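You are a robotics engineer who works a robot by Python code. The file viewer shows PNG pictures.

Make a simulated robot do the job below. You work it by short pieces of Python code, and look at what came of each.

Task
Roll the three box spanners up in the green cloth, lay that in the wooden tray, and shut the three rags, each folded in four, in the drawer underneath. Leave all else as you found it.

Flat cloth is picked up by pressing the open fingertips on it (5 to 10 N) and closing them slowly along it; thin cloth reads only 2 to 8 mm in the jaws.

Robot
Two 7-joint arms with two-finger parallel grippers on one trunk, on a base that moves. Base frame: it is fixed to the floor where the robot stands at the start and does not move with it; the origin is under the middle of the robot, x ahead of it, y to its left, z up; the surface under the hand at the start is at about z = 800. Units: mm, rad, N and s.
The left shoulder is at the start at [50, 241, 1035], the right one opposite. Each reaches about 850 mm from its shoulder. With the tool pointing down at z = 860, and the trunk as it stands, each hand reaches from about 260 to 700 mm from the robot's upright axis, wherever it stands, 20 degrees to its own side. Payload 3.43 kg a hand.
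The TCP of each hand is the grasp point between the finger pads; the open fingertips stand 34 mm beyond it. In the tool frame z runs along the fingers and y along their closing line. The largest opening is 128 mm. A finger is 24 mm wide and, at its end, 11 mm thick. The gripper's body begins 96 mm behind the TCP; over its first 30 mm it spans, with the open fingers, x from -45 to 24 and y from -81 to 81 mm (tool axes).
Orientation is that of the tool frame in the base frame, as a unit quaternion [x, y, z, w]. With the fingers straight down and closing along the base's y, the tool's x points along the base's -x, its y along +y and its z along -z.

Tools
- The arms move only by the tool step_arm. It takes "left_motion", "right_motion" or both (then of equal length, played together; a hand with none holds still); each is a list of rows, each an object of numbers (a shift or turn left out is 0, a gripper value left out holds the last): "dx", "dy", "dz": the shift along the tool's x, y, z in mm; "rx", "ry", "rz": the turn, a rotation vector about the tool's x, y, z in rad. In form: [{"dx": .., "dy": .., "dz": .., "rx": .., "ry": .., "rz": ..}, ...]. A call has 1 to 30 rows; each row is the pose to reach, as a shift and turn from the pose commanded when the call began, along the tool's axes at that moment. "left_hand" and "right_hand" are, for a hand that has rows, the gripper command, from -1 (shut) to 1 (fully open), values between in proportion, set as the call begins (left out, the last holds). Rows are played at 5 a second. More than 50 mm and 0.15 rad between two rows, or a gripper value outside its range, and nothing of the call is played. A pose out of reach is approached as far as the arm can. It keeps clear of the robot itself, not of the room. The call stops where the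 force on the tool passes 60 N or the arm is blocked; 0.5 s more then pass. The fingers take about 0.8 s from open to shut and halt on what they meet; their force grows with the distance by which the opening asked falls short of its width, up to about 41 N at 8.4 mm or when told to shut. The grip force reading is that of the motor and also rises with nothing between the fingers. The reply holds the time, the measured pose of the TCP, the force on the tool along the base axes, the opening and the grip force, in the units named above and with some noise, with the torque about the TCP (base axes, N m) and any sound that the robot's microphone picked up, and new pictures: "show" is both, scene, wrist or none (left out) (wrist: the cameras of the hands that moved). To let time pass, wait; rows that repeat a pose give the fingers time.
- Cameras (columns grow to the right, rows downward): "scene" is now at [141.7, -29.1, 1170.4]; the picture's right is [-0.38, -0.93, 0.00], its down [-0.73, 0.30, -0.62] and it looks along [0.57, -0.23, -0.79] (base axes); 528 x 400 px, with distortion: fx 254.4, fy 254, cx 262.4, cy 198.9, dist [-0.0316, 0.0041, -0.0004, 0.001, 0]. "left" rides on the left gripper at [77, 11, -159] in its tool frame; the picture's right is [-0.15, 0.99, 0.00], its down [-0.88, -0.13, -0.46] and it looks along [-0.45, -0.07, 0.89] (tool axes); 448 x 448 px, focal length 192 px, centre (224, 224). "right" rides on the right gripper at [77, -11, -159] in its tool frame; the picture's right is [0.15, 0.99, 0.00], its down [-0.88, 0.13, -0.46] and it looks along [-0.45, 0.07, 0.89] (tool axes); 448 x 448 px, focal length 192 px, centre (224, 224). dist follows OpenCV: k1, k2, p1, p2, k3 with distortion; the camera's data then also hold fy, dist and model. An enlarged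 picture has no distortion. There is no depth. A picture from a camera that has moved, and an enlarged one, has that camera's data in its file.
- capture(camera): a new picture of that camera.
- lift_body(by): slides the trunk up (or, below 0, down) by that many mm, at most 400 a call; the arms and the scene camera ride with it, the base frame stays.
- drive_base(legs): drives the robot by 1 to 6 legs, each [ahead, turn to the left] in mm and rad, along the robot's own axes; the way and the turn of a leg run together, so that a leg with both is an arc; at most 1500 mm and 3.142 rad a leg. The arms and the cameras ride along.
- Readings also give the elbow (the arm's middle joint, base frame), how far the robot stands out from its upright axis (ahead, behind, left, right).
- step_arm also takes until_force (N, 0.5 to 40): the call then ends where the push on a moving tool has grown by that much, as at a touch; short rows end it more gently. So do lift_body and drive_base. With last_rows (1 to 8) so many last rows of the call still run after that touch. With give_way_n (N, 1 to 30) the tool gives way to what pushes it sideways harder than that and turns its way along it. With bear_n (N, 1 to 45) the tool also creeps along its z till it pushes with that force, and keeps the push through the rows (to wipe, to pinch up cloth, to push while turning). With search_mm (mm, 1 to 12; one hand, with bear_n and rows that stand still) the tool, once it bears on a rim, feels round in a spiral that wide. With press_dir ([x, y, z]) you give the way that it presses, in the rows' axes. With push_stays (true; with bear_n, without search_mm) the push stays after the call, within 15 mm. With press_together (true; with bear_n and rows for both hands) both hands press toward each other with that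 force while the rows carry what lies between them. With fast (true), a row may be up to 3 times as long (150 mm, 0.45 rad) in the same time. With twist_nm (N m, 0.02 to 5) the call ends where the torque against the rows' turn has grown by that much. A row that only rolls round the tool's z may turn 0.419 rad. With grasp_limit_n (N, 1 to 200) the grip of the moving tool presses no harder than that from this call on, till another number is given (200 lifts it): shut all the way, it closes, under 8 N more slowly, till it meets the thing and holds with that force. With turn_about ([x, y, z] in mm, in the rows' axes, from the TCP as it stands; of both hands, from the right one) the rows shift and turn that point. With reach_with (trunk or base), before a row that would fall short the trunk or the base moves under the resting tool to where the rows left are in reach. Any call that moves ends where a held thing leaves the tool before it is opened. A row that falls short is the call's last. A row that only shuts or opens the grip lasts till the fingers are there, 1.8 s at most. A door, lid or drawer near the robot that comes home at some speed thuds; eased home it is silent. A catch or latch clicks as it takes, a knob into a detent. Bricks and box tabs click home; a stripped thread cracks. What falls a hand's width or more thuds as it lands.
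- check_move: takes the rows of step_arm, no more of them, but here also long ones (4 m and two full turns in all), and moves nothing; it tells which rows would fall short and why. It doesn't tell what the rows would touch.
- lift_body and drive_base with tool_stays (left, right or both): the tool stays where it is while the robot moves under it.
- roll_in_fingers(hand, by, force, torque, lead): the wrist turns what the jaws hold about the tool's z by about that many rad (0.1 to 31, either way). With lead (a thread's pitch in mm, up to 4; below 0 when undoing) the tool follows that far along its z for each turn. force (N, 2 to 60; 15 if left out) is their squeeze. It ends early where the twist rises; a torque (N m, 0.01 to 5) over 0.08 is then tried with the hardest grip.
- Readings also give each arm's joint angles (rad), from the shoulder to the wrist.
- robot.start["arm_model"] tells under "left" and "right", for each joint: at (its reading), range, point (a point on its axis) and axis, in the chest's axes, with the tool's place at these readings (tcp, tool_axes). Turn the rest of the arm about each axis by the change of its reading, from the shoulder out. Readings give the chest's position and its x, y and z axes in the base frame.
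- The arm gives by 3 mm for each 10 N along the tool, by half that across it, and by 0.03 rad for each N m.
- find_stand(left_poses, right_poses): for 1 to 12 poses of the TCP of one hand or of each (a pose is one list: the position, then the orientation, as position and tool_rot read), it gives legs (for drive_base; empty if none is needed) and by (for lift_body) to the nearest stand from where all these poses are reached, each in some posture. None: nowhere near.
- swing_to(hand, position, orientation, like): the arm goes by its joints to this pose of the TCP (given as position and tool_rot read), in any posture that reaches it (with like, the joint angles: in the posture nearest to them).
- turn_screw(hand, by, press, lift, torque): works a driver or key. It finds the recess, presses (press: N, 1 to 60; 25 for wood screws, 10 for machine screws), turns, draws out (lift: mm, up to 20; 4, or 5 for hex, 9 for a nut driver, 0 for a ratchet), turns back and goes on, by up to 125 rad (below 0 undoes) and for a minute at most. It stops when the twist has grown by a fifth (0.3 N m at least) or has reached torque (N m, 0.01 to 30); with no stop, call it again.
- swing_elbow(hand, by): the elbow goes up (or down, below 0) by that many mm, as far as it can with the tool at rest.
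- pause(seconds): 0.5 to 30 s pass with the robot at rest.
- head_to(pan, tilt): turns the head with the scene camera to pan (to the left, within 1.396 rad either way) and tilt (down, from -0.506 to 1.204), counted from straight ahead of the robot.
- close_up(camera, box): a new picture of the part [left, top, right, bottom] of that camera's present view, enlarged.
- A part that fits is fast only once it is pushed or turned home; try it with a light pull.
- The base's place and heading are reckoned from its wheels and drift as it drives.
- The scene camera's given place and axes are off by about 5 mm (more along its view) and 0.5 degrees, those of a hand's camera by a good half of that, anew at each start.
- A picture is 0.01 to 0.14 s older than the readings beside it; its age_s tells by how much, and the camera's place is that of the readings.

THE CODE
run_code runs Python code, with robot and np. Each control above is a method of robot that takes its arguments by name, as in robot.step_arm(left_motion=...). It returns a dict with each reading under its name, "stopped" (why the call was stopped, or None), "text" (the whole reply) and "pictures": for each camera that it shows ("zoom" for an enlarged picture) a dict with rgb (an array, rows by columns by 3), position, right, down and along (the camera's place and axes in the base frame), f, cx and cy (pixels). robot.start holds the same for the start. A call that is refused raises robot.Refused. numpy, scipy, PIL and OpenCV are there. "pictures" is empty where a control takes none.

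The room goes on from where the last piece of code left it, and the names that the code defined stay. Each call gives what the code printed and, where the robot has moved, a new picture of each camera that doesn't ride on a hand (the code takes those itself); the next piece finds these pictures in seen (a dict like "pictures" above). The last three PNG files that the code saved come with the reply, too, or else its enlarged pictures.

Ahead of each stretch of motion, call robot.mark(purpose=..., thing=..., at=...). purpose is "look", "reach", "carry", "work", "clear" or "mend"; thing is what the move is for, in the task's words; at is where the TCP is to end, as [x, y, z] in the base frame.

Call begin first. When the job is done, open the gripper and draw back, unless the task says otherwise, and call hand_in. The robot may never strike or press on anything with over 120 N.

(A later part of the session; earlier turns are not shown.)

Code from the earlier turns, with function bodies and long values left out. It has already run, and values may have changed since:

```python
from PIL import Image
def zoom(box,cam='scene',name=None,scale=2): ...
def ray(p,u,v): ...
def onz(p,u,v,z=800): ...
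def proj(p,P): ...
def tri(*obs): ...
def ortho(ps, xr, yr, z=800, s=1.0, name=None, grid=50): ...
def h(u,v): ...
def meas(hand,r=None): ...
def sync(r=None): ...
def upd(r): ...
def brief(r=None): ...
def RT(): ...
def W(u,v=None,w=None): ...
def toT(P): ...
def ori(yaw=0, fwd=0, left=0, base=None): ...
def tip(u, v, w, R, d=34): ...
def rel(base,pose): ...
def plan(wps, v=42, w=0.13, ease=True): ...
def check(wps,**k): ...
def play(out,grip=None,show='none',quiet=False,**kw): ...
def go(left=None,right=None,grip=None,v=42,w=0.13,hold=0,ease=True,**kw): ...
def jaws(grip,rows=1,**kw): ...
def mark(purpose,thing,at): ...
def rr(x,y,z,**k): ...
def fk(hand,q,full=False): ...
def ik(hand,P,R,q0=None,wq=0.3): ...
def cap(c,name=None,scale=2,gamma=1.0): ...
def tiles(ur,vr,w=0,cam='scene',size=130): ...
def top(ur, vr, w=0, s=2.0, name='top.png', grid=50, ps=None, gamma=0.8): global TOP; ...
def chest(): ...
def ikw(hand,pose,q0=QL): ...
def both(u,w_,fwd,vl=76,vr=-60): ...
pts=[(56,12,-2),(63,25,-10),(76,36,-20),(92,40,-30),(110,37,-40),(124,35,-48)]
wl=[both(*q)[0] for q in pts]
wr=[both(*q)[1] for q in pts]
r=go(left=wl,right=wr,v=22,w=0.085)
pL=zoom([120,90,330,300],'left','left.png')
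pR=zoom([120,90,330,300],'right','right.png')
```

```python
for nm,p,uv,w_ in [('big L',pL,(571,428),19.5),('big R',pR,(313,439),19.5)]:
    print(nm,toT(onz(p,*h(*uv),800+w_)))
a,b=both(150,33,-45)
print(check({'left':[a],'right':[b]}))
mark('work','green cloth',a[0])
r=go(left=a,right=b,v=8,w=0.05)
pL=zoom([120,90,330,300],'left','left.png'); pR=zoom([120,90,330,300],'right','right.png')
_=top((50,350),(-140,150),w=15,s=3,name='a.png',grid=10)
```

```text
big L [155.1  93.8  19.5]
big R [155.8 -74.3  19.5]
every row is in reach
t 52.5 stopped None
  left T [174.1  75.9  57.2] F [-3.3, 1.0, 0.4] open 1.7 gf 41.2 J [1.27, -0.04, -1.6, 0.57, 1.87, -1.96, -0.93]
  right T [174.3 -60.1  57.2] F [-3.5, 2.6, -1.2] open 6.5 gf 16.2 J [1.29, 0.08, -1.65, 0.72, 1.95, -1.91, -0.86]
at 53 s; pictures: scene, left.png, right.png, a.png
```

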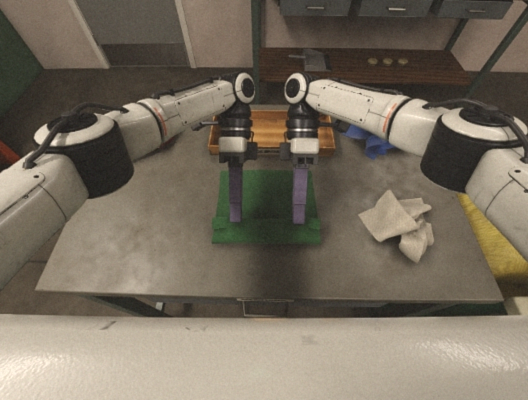

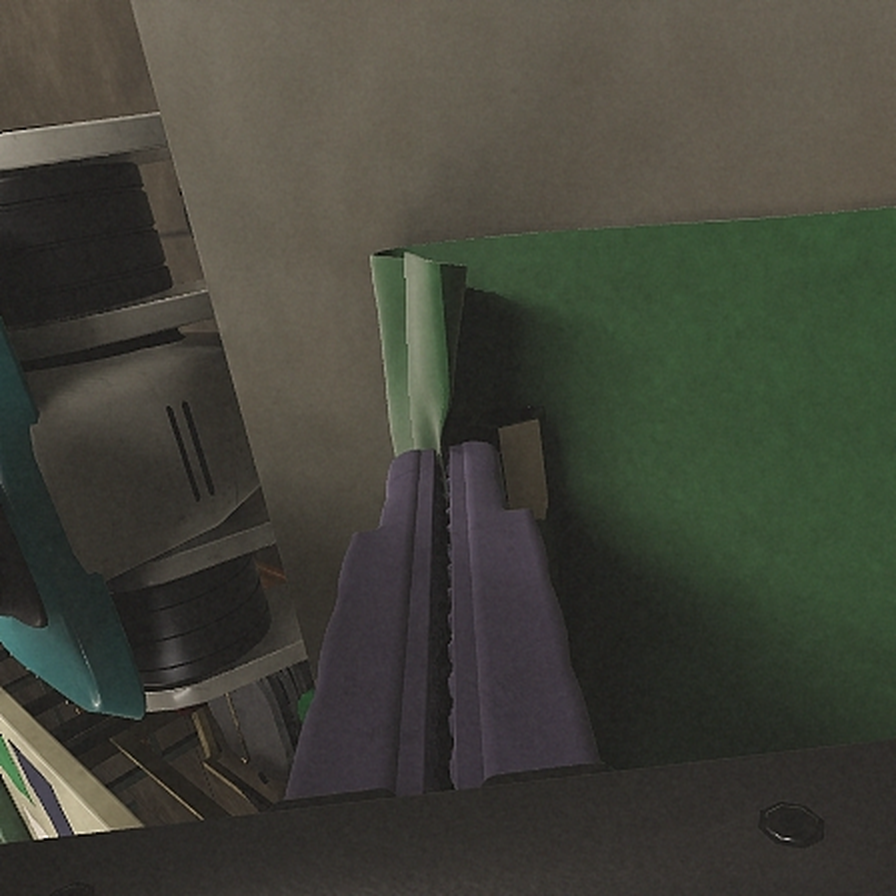

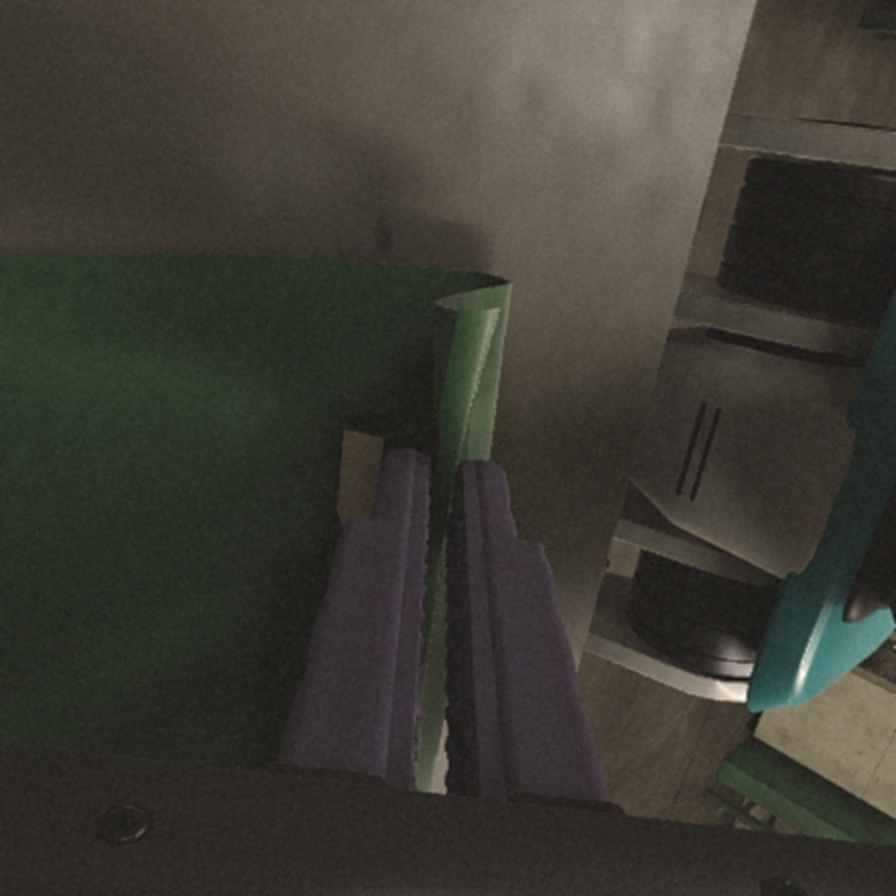

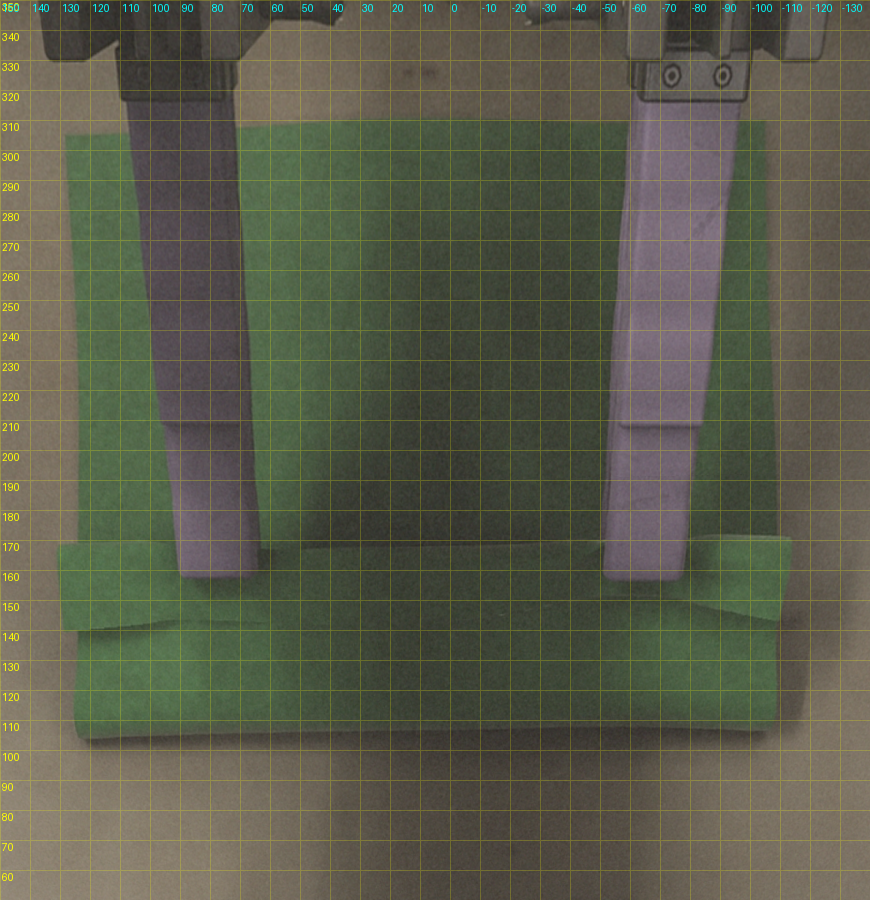

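```python
for nm,p,uv,w_ in [('big L far top edge',pL,(539,419),19.5),('big R far top edge',pR,(344,431),19.5)]:
    print(nm,toT(onz(p,*h(*uv),800+w_)))
pL=zoom([210,150,270,220],'left'); pR=zoom([180,150,240,220],'right')
Image.fromarray(np.clip((np.hstack([pL['rgb'],pR['rgb']])/255.)**0.5*255,0,255).astype(np.uint8)).resize((1344,672),Image.LANCZOS).save('z.png')
for f in (-45,-40,-35):
    a,b=both(168,32,f); print(f,check({'left':[a],'right':[b]}))
```

```text
big L far top edge [172.7  95.1  19.5]
big R far top edge [174.4 -75.2  19.5]
-45 every row is in reach
-40 every row is in reach
-35 every row is in reach
at 53 s; pictures: scene, z.png
```

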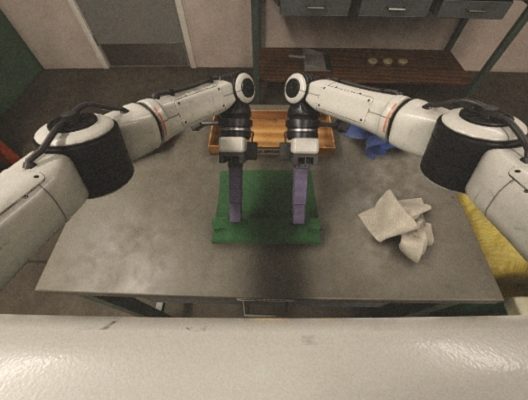

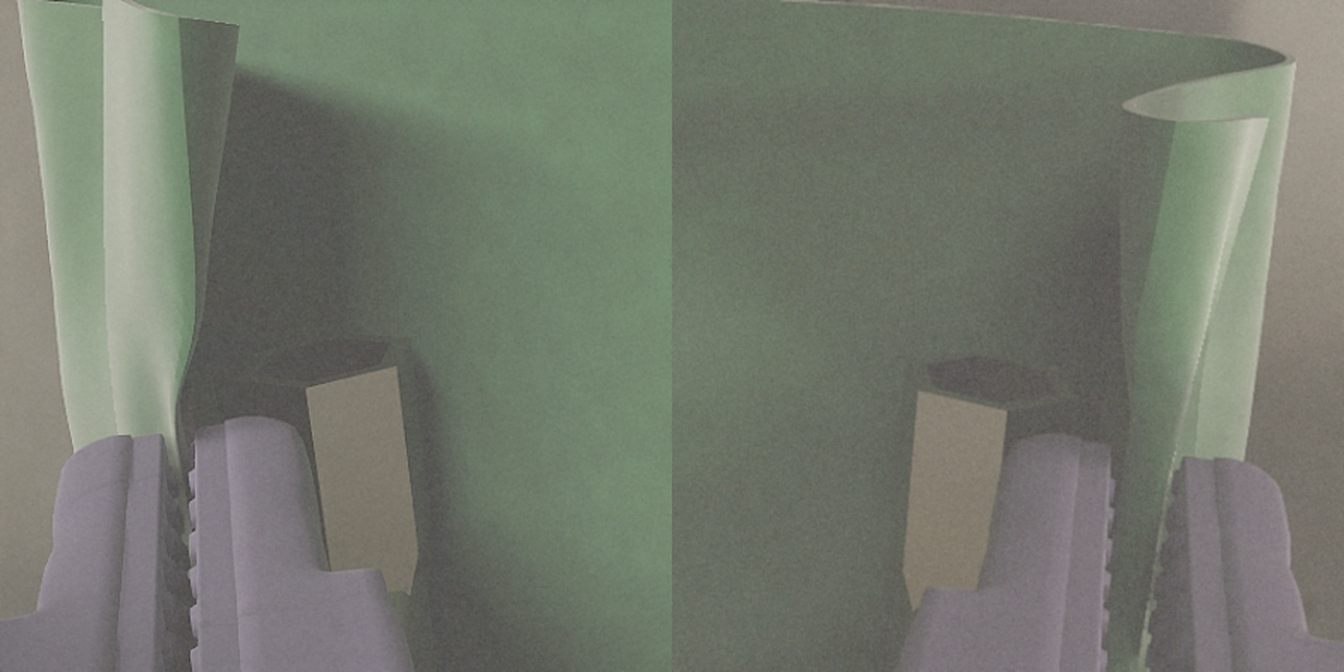

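```python
mark('clear','green cloth',both(175,36,-40)[0][0])
a,b=both(151,34,-45)
r=play({'left':[a]*2,'right':[b]*2},{'left':20,'right':20},quiet=True)
pts=[(178,33,-40),(235,40,-20),(298,18,0)]
wl=[both(*q)[0] for q in pts]; wr=[both(*q)[1] for q in pts]
print(check({'left':wl,'right':wr}))
mark('reach','green cloth',wl[-1][0])
r=go(left=wl,right=wr,v=[14,35,35],w=0.11)
pL=zoom([60,60,390,390],'left','left.png'); pR=zoom([60,60,390,390],'right','right.png')
_=top((50,350),(-140,150),w=15,s=3,name='a.png',grid=10)
```

```text
every row is in reach
t 56.2 stopped None
  left T [297.3  76.6  52.2] F [-1.1, 1.2, 0.6] open 19.7 gf 0.1 J [1.43, 0.19, -1.71, 1.11, 1.52, -1.36, -0.65]
  right T [297.4 -60.7  52.6] F [-0.8, 1.3, -0.5] open 20.4 gf 0.1 J [1.46, 0.26, -1.76, 1.18, 1.56, -1.33, -0.62]
at 56 s; pictures: scene, left.png, right.png, a.png
```

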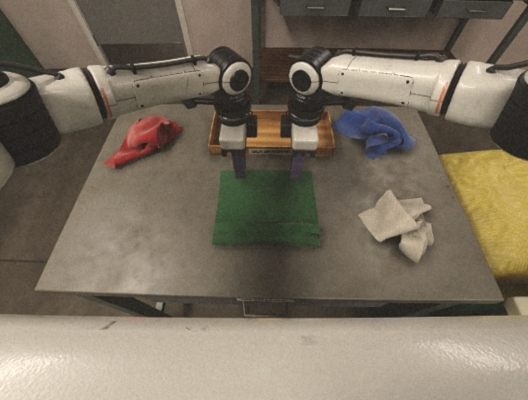

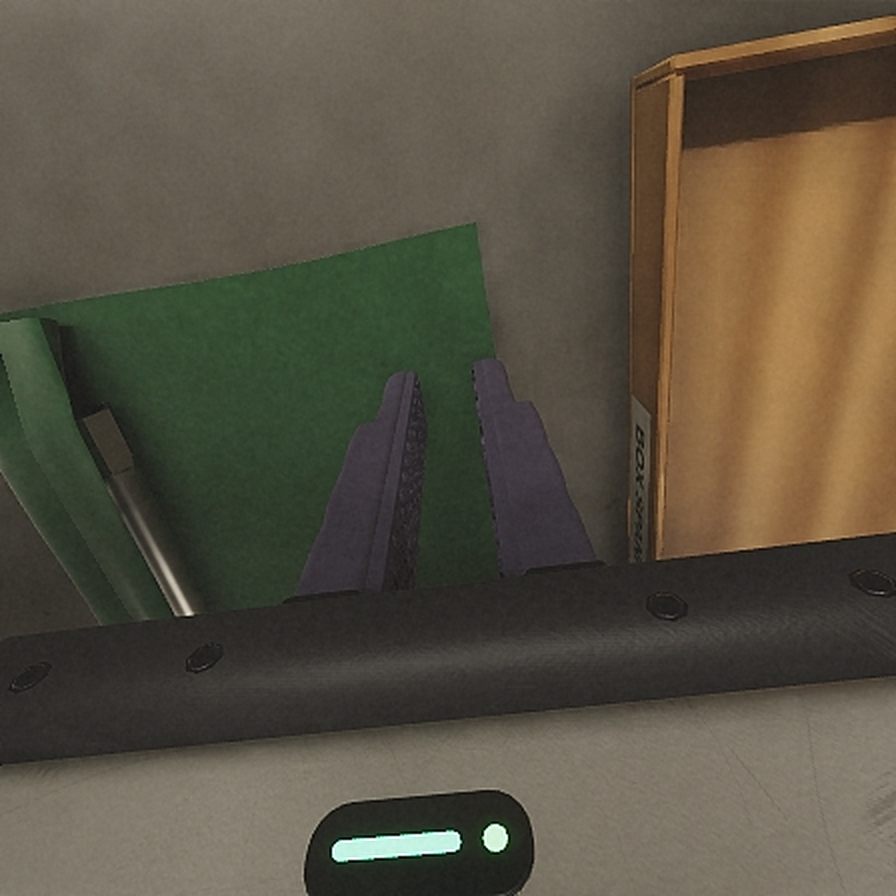

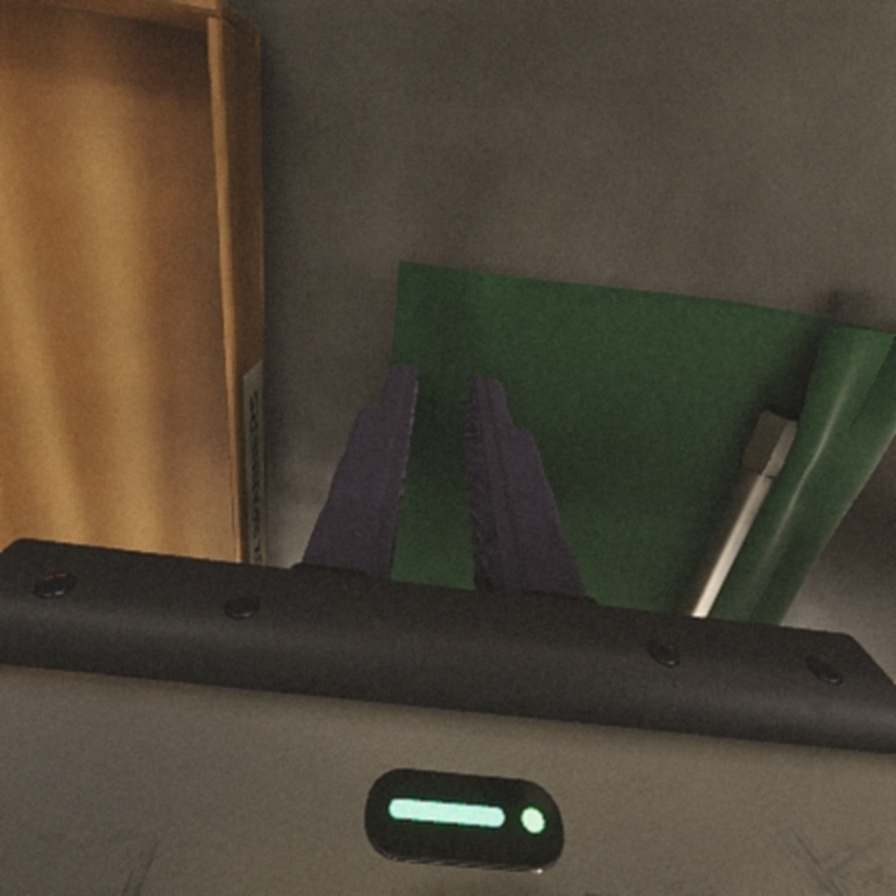

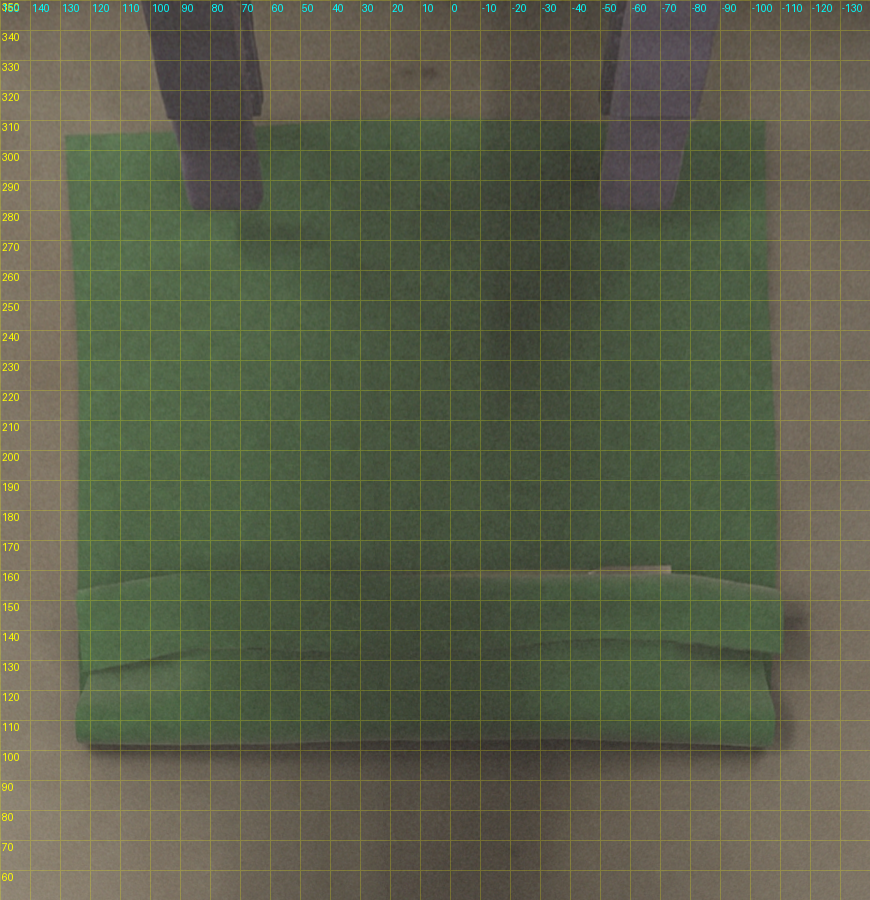

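```python
def ext(p,u,v,uu,w0):
    # point on p's ray that the scene camera sees on the line u=uu of the plane w0
    o,d=ray(p,u,v); o=toT(o); d=RT().inv().apply(d); c=toT(TOP['ps'][0]['position'])
    n=np.cross([0,1,0],np.array([uu,c[1],w0])-c); t=((c-o)@n)/(d@n); return o+d*t
pL=zoom([40,150,160,310],'left','left.png'); pR=zoom([290,150,410,310],'right','right.png')
```

```text
at 56 s; pictures: left.png, right.png
```

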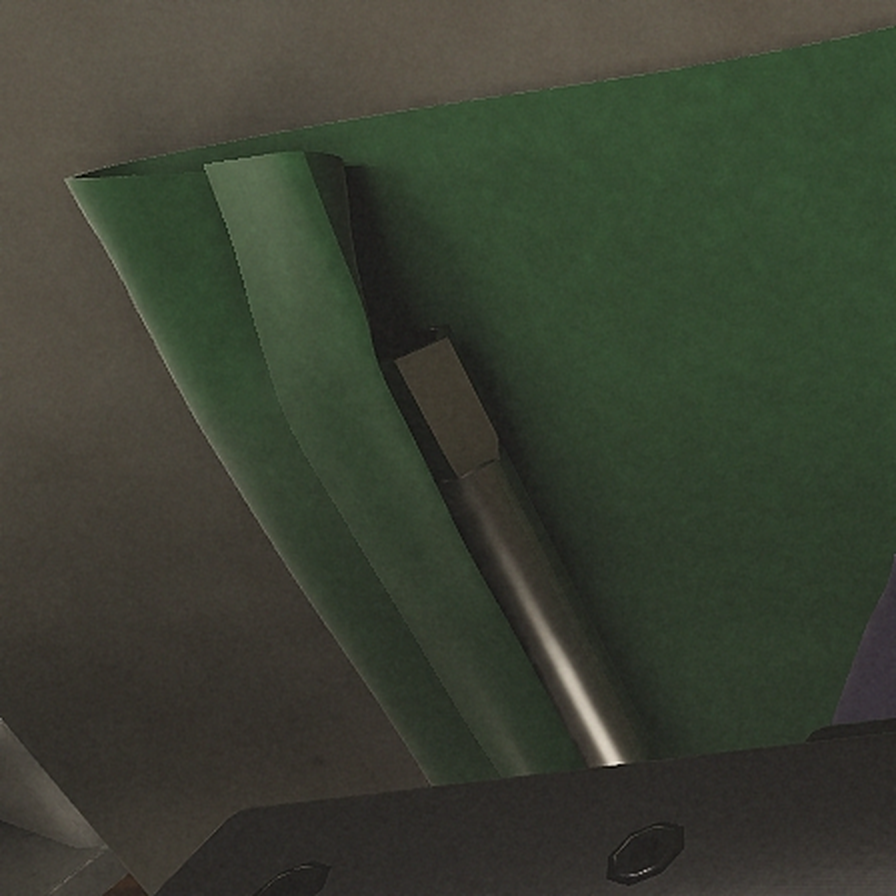

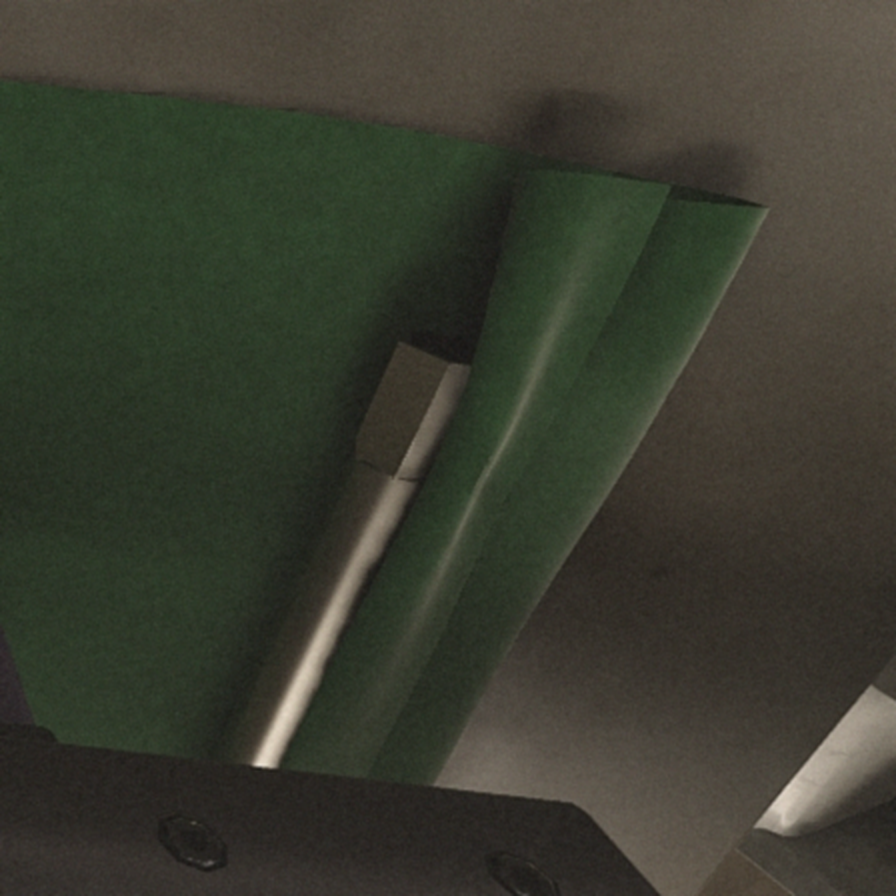

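```python
print('free L corner',ext(pL,*h(205,164),126.5,15))
print('free L',ext(pL,*h(300,448),134,15),ext(pL,*h(400,618),134,15))
print('fold L',ext(pL,*h(432,470),160,15),ext(pL,*h(520,650),160,15))
print('free R corner',ext(pR,*h(670,186),132,15))
print('free R',ext(pR,*h(515,500),137,15),ext(pR,*h(430,680),137,15))
print('big top edge R',ext(pR,*h(448,363),161.5,15),'vertex',toT(onz(pR,*h(401,343),810.8)),'L vertex',toT(onz(pL,*h(447,338),810.8)))
print('near side',ext(pL,*h(290,560),103,15))
pL2=cap('left'); pR2=cap('right')
_=top((280,380),(-140,150),w=1,s=3,name='a.png',grid=10,ps=pL2); _=top((280,380),(-140,150),w=1,s=3,name='b.png',grid=10,ps=pR2)
```

```text
free L corner [128.8 129.5  10. ]
free L [129.7  76.1  24.2] [129.8  33.7  23.9]
fold L [154.4  68.3  25.7] [154.   23.4  26.6]
free R corner [ 132.  -108.7   14.9]
free R [134.1 -43.3  21.2] [132.9   3.1  23.6]
big top edge R [159.6 -70.   18.6] vertex [164.9 -70.1  10.8] L vertex [158.5  89.8  10.8]
near side [103.5  45.7  13.7]
at 56 s; pictures: a.png, b.png
```

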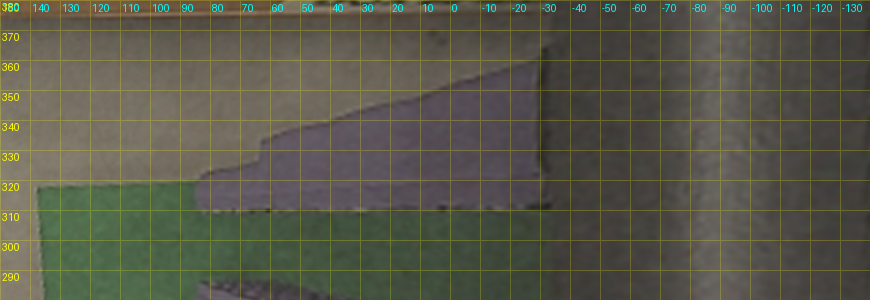

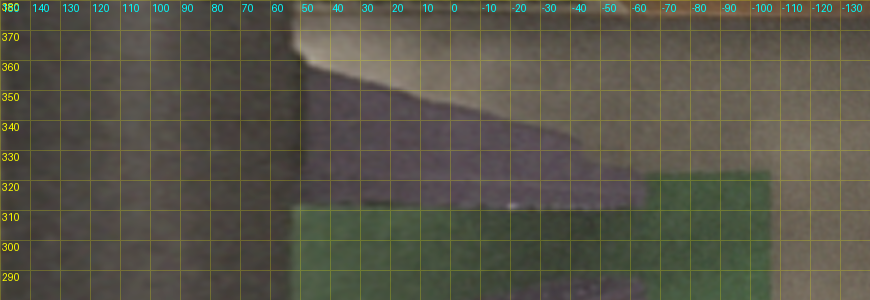

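```python
pts=[(220,40,0),(152,36,0),(146,20.3,0)]
wl=[both(*q)[0] for q in pts]; wr=[both(*q)[1] for q in pts]
mark('work','green cloth',both(209,14,0)[0][0])
r=go(left=wl,right=wr,grip={'left':52,'right':52},v=[40,35,12])
pts=[(160,20.5,0),(176,21.8,0),(191,21.8,0),(201,20,0),(214,15,0)]
wl=[both(*q)[0] for q in pts]; wr=[both(*q)[1] for q in pts]
r=go(left=wl,right=wr,v=9)
pL=zoom([90,100,290,300],'left','left.png'); pR=zoom([158,100,358,300],'right','right.png')
_=top((50,350),(-140,150),w=15,s=3,name='a.png',grid=10)
```

```text
t 58.1 stopped None
  left T [145.5  76.3  54.5] F [-0.4, 0.5, -0.1] open 51.7 gf 0.1 J [1.44, 0.42, -1.76, 1.84, 1.38, -1.36, -0.14]
  right T [145.8 -60.4  53.7] F [-1.6, -1.1, 1.8] open 52.4 gf 0.0 J [1.5, 0.46, -1.83, 1.88, 1.41, -1.3, -0.1]
t 60.3 stopped None
  left T [214.2  76.4  49.2] F [0.4, 2.2, 0.3] open 51.7 gf 0.2 J [1.44, 0.34, -1.74, 1.55, 1.45, -1.35, -0.36]
  right T [214.1 -61.2  49.1] F [-2.6, 0.5, -0.5] open 52.4 gf 0.1 J [1.49, 0.4, -1.82, 1.6, 1.49, -1.3, -0.33]
at 61 s; pictures: scene, left.png, right.png, a.png
```

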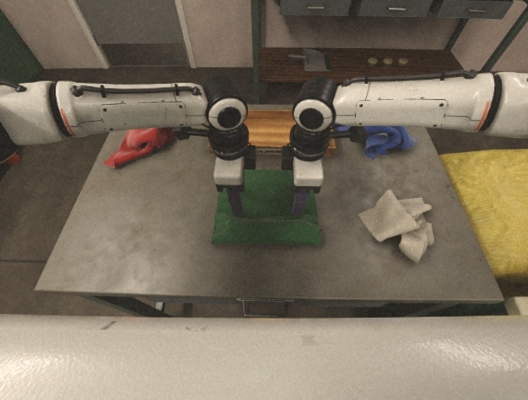

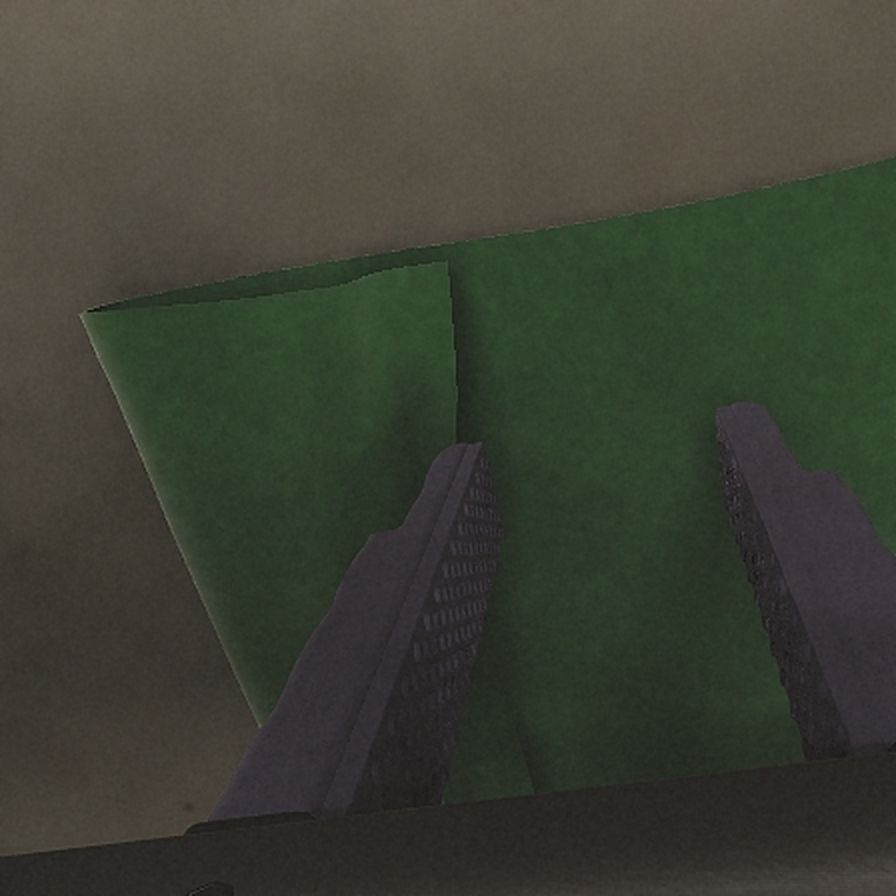

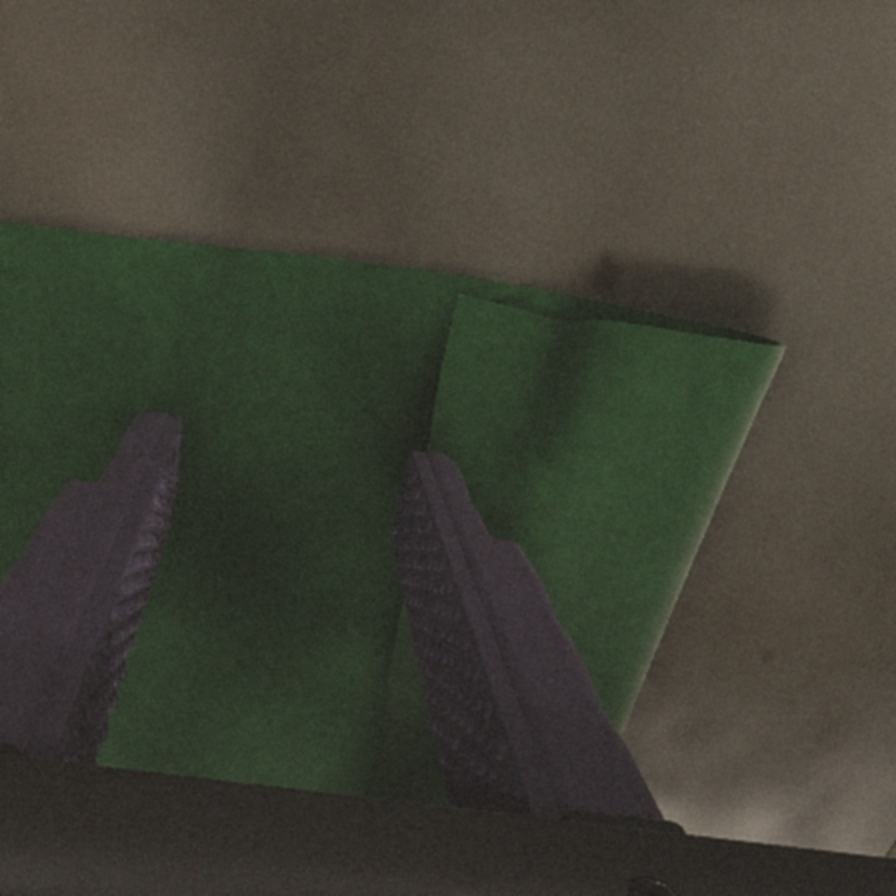

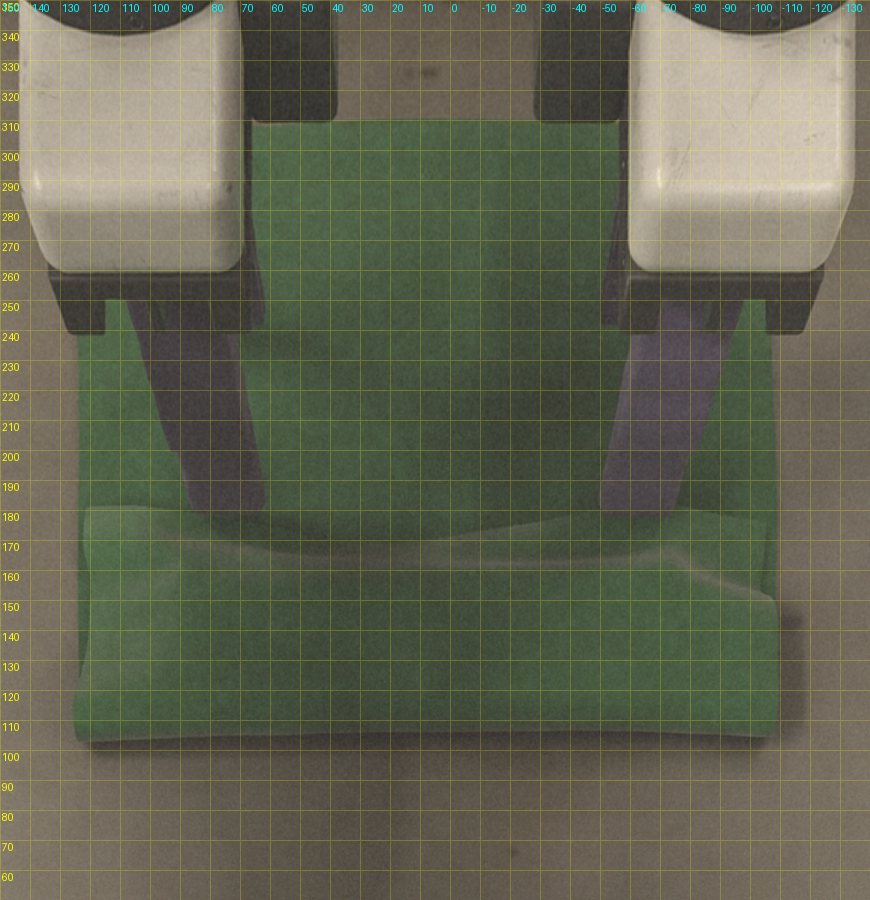

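```python
def pair(ul,ur,w_,fwd=0,vl=76,vr=-60): return tip(ul,vl,w_,ori(yaw=-90,fwd=fwd)),tip(ur,vr,w_,ori(yaw=90,fwd=fwd))
a0,b0=pair(265,267,20); a,b=pair(302,305,8)
mark('reach','green cloth',pair(302,305,0)[0][0])
r=go(left=[a0,a],right=[b0,b],grip={'left':26,'right':26},v=30,quiet=True)
a,b=pair(302,305,-1)
r=go(left=a,right=b,v=4,hold=1)
```

```text
t 63.0 stopped None
  left T [301.5  76.9  35.3] F [-0.7, 2.3, 3.5] open 25.8 gf 0.0 J [1.39, 0.17, -1.69, 1.06, 1.49, -1.35, -0.69]
  right T [305.2 -61.6  35.5] F [-1.8, 0.0, 4.4] open 26.2 gf 0.0 J [1.44, 0.24, -1.78, 1.11, 1.57, -1.29, -0.66]
at 63 s; pictures: scene
```

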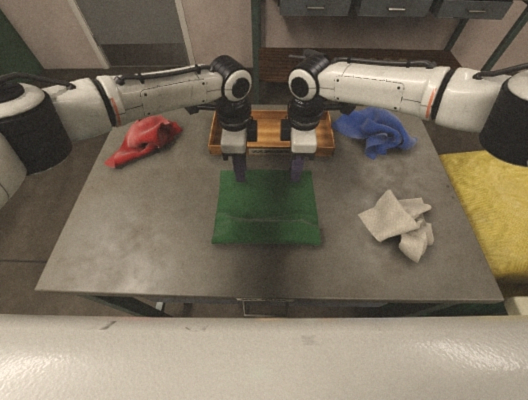

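```python
a,b=pair(302,305,-2.8)
mark('work','green cloth',a[0])
r=play({'left':[a]*4,'right':[b]*4},{'left':0,'right':0},grasp_limit_n=25)
pL=zoom([150,120,300,270],'left','left.png'); pR=zoom([150,120,300,270],'right','right.png')
```

```text
t 64.7 stopped None
  left T [302.2  76.4  35.3] F [-2.6, 1.6, 8.4] open 2.0 gf 40.7 J [1.4, 0.17, -1.72, 1.04, 1.51, -1.34, -0.69]
  right T [304.8 -60.5  35.5] F [-2.3, -0.3, 7.8] open 2.0 gf 40.5 J [1.44, 0.23, -1.78, 1.11, 1.56, -1.29, -0.65]
at 65 s; pictures: scene, left.png, right.png
```

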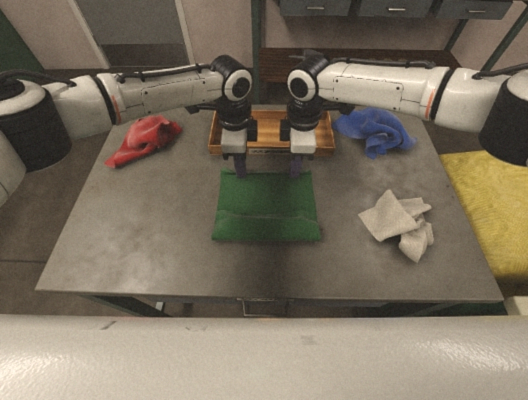

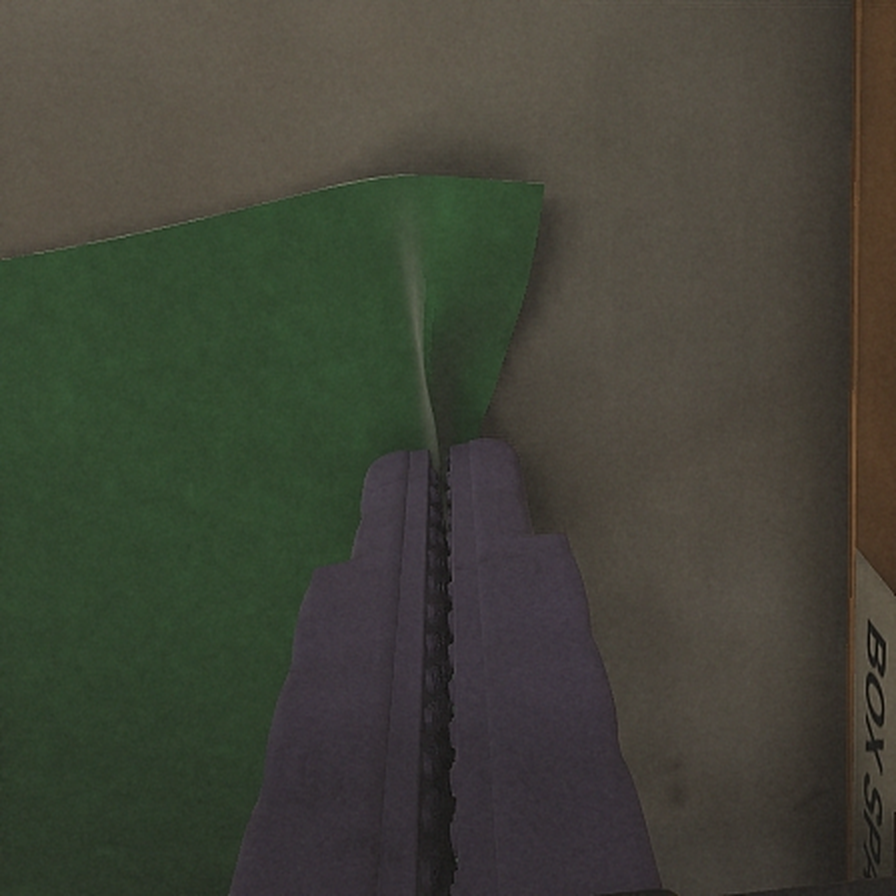

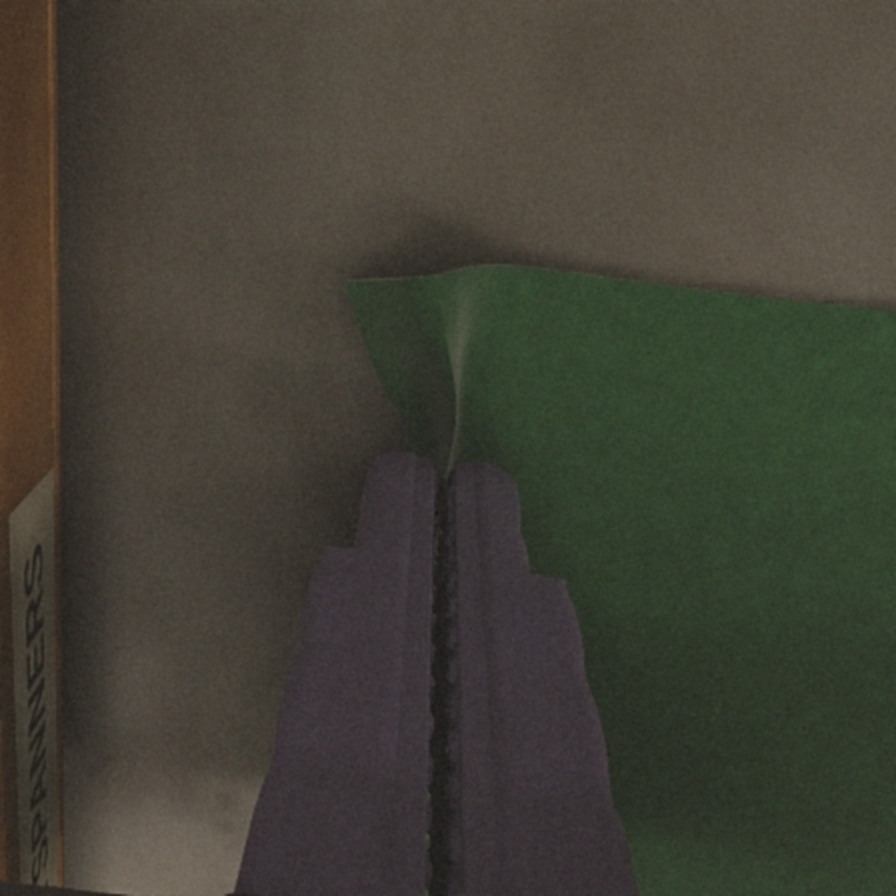

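```python
pts=[(298,20,0),(270,58,2),(225,80,4),(170,78,6),(115,58,8),(82,32,10),(66,10,10)]
wl=[pair(q[0],q[0]+2,q[1],q[2])[0] for q in pts]; wr=[pair(q[0],q[0]+2,q[1],q[2])[1] for q in pts]
print(check({'left':wl,'right':wr}))
mark('work','green cloth',wl[-1][0])
r=go(left=wl,right=wr,v=[18,24,24,24,22,16,12])
pL=zoom([140,100,340,300],'left','left.png'); pR=zoom([108,100,308,300],'right','right.png')
```

```text
every row is in reach
t 68.4 stopped None
  left T [59.3 76.  44. ] F [1.0, 1.0, -1.0] open 2.0 gf 25.2 J [1.43, 0.41, -1.9, 2.23, 1.05, -1.41, 0.33]
  right T [ 62.2 -60.3  43.3] F [-1.0, 0.1, 0.9] open 2.0 gf 25.1 J [1.49, 0.43, -1.96, 2.26, 1.06, -1.36, 0.39]
at 69 s; pictures: scene, left.png, right.png
```

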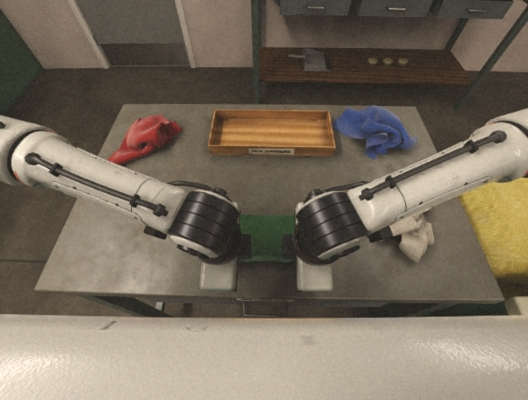

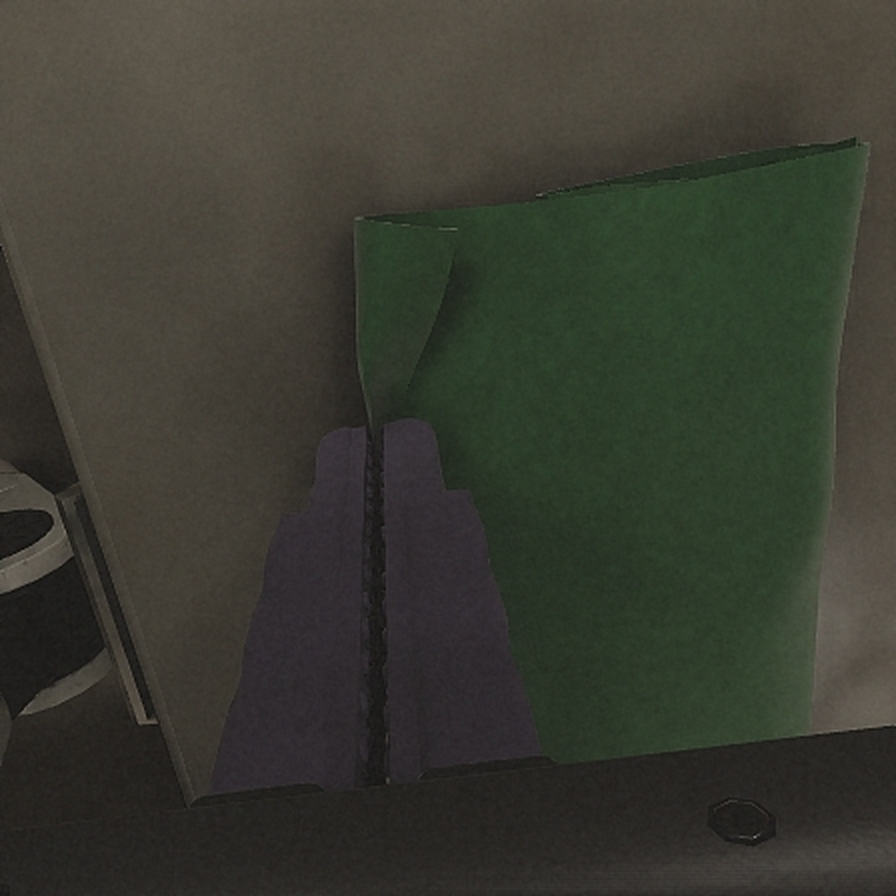

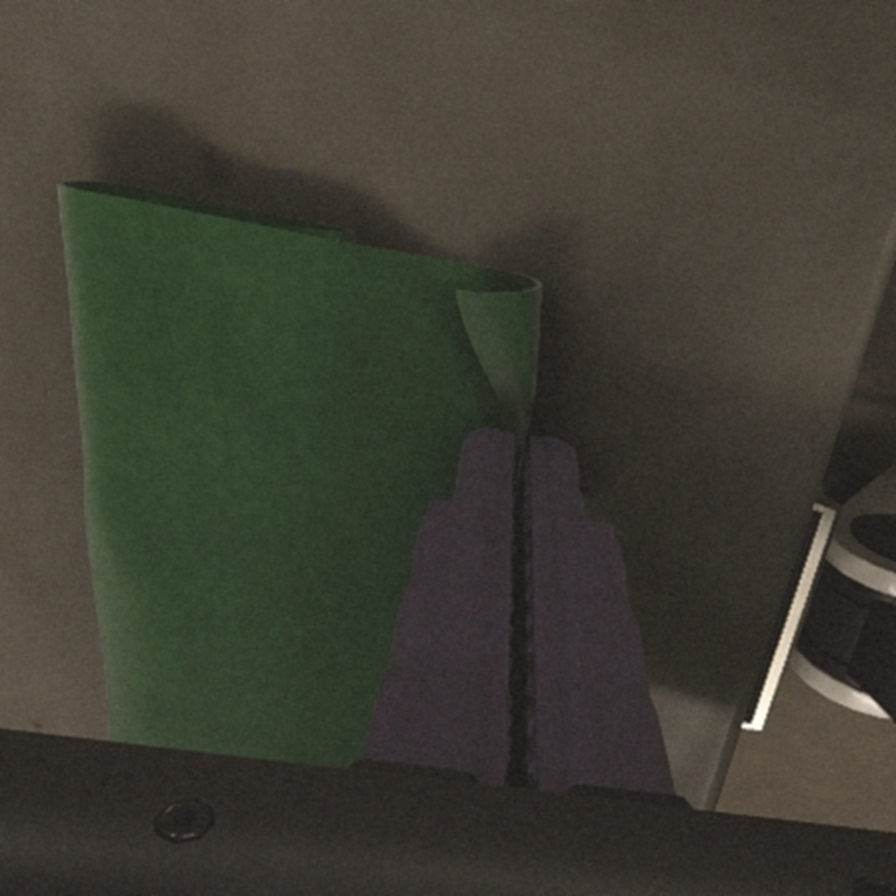

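```python
mark('clear','green cloth',pair(30,32,5,5)[0][0])
a,b=pair(65,67,6,8)
r=play({'left':[a]*2,'right':[b]*2},{'left':22,'right':22},quiet=True,grasp_limit_n=200)
a,b=pair(58,60,4,5); a2,b2=pair(28,30,4,0)
wl=[a,a2,tip(30,85,40,ori(yaw=-90)),tip(110,290,110,ori(yaw=-60))]
wr=[b,b2,tip(32,-60,40,ori(yaw=90)),tip(120,-150,90,ori(yaw=90))]
print(check({'left':wl,'right':wr}))
r=go(left=wl,right=wr,v=[10,12,25,42])
pR=cap('right','right.png')
_=top((0,230),(-140,150),w=12,s=3.5,name='a.png',grid=10)
```

```text
every row is in reach
t 72.7 stopped None
  left T [109.3 291.  144.2] F [0.0, 0.1, 0.2] open 22.1 gf 0.2 J [1.62, 1.17, -1.69, 2.18, 1.55, -1.51, -0.05]
  right T [ 119.9 -151.   124.3] F [-1.0, 1.3, -1.2] open 22.1 gf 0.1 J [1.66, 0.81, -1.8, 2.16, 1.53, -1.4, -0.2]
at 73 s; pictures: scene, right.png, a.png
```

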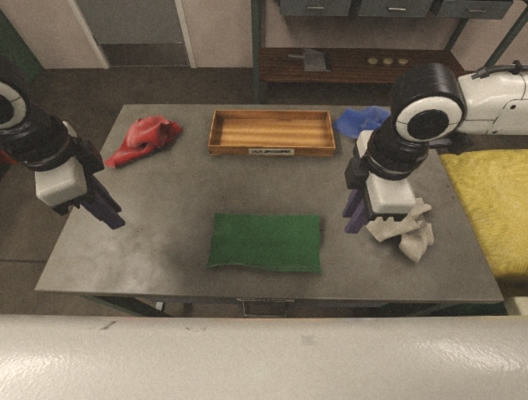

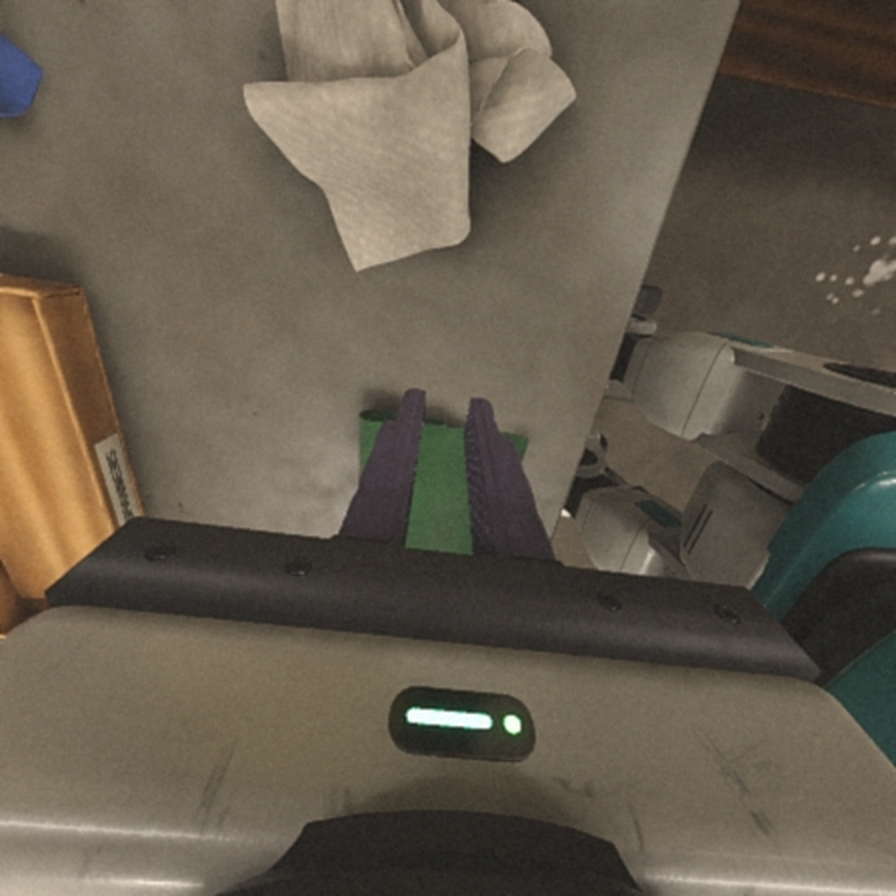

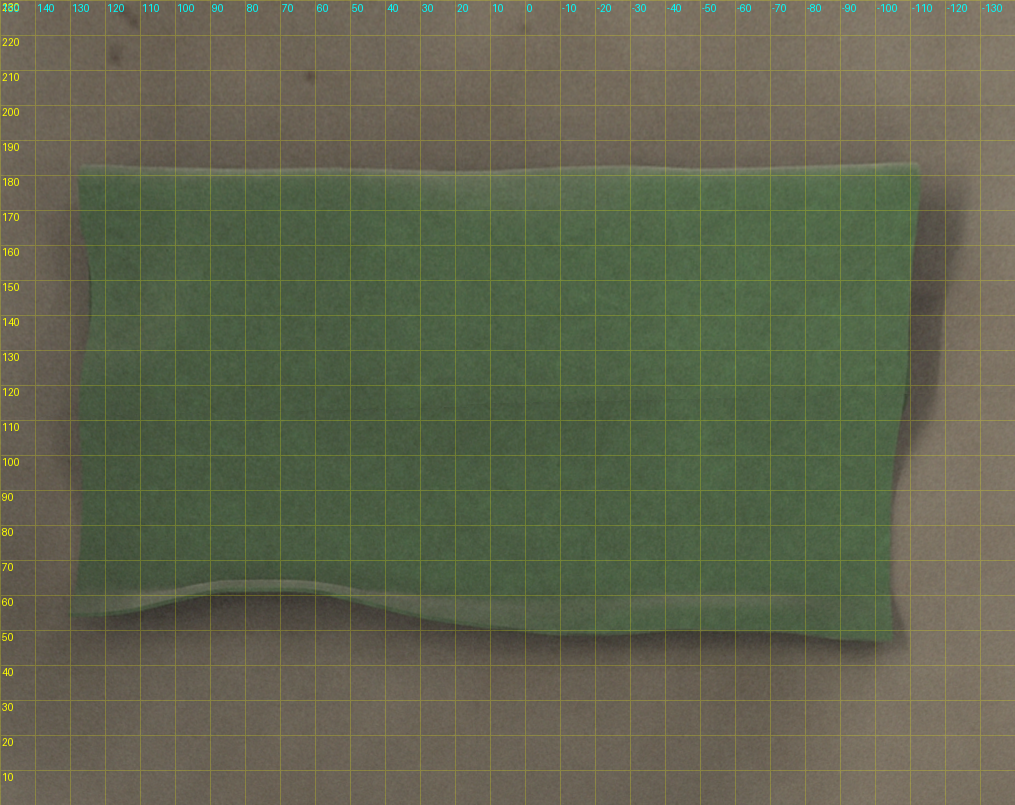

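```python
pR=zoom([170,185,275,250],'right','right.png')
pL=cap('left','left.png')
zoom([200,200,330,280],'scene','z.png');
```

```text
at 73 s; pictures: right.png, left.png, z.png
```

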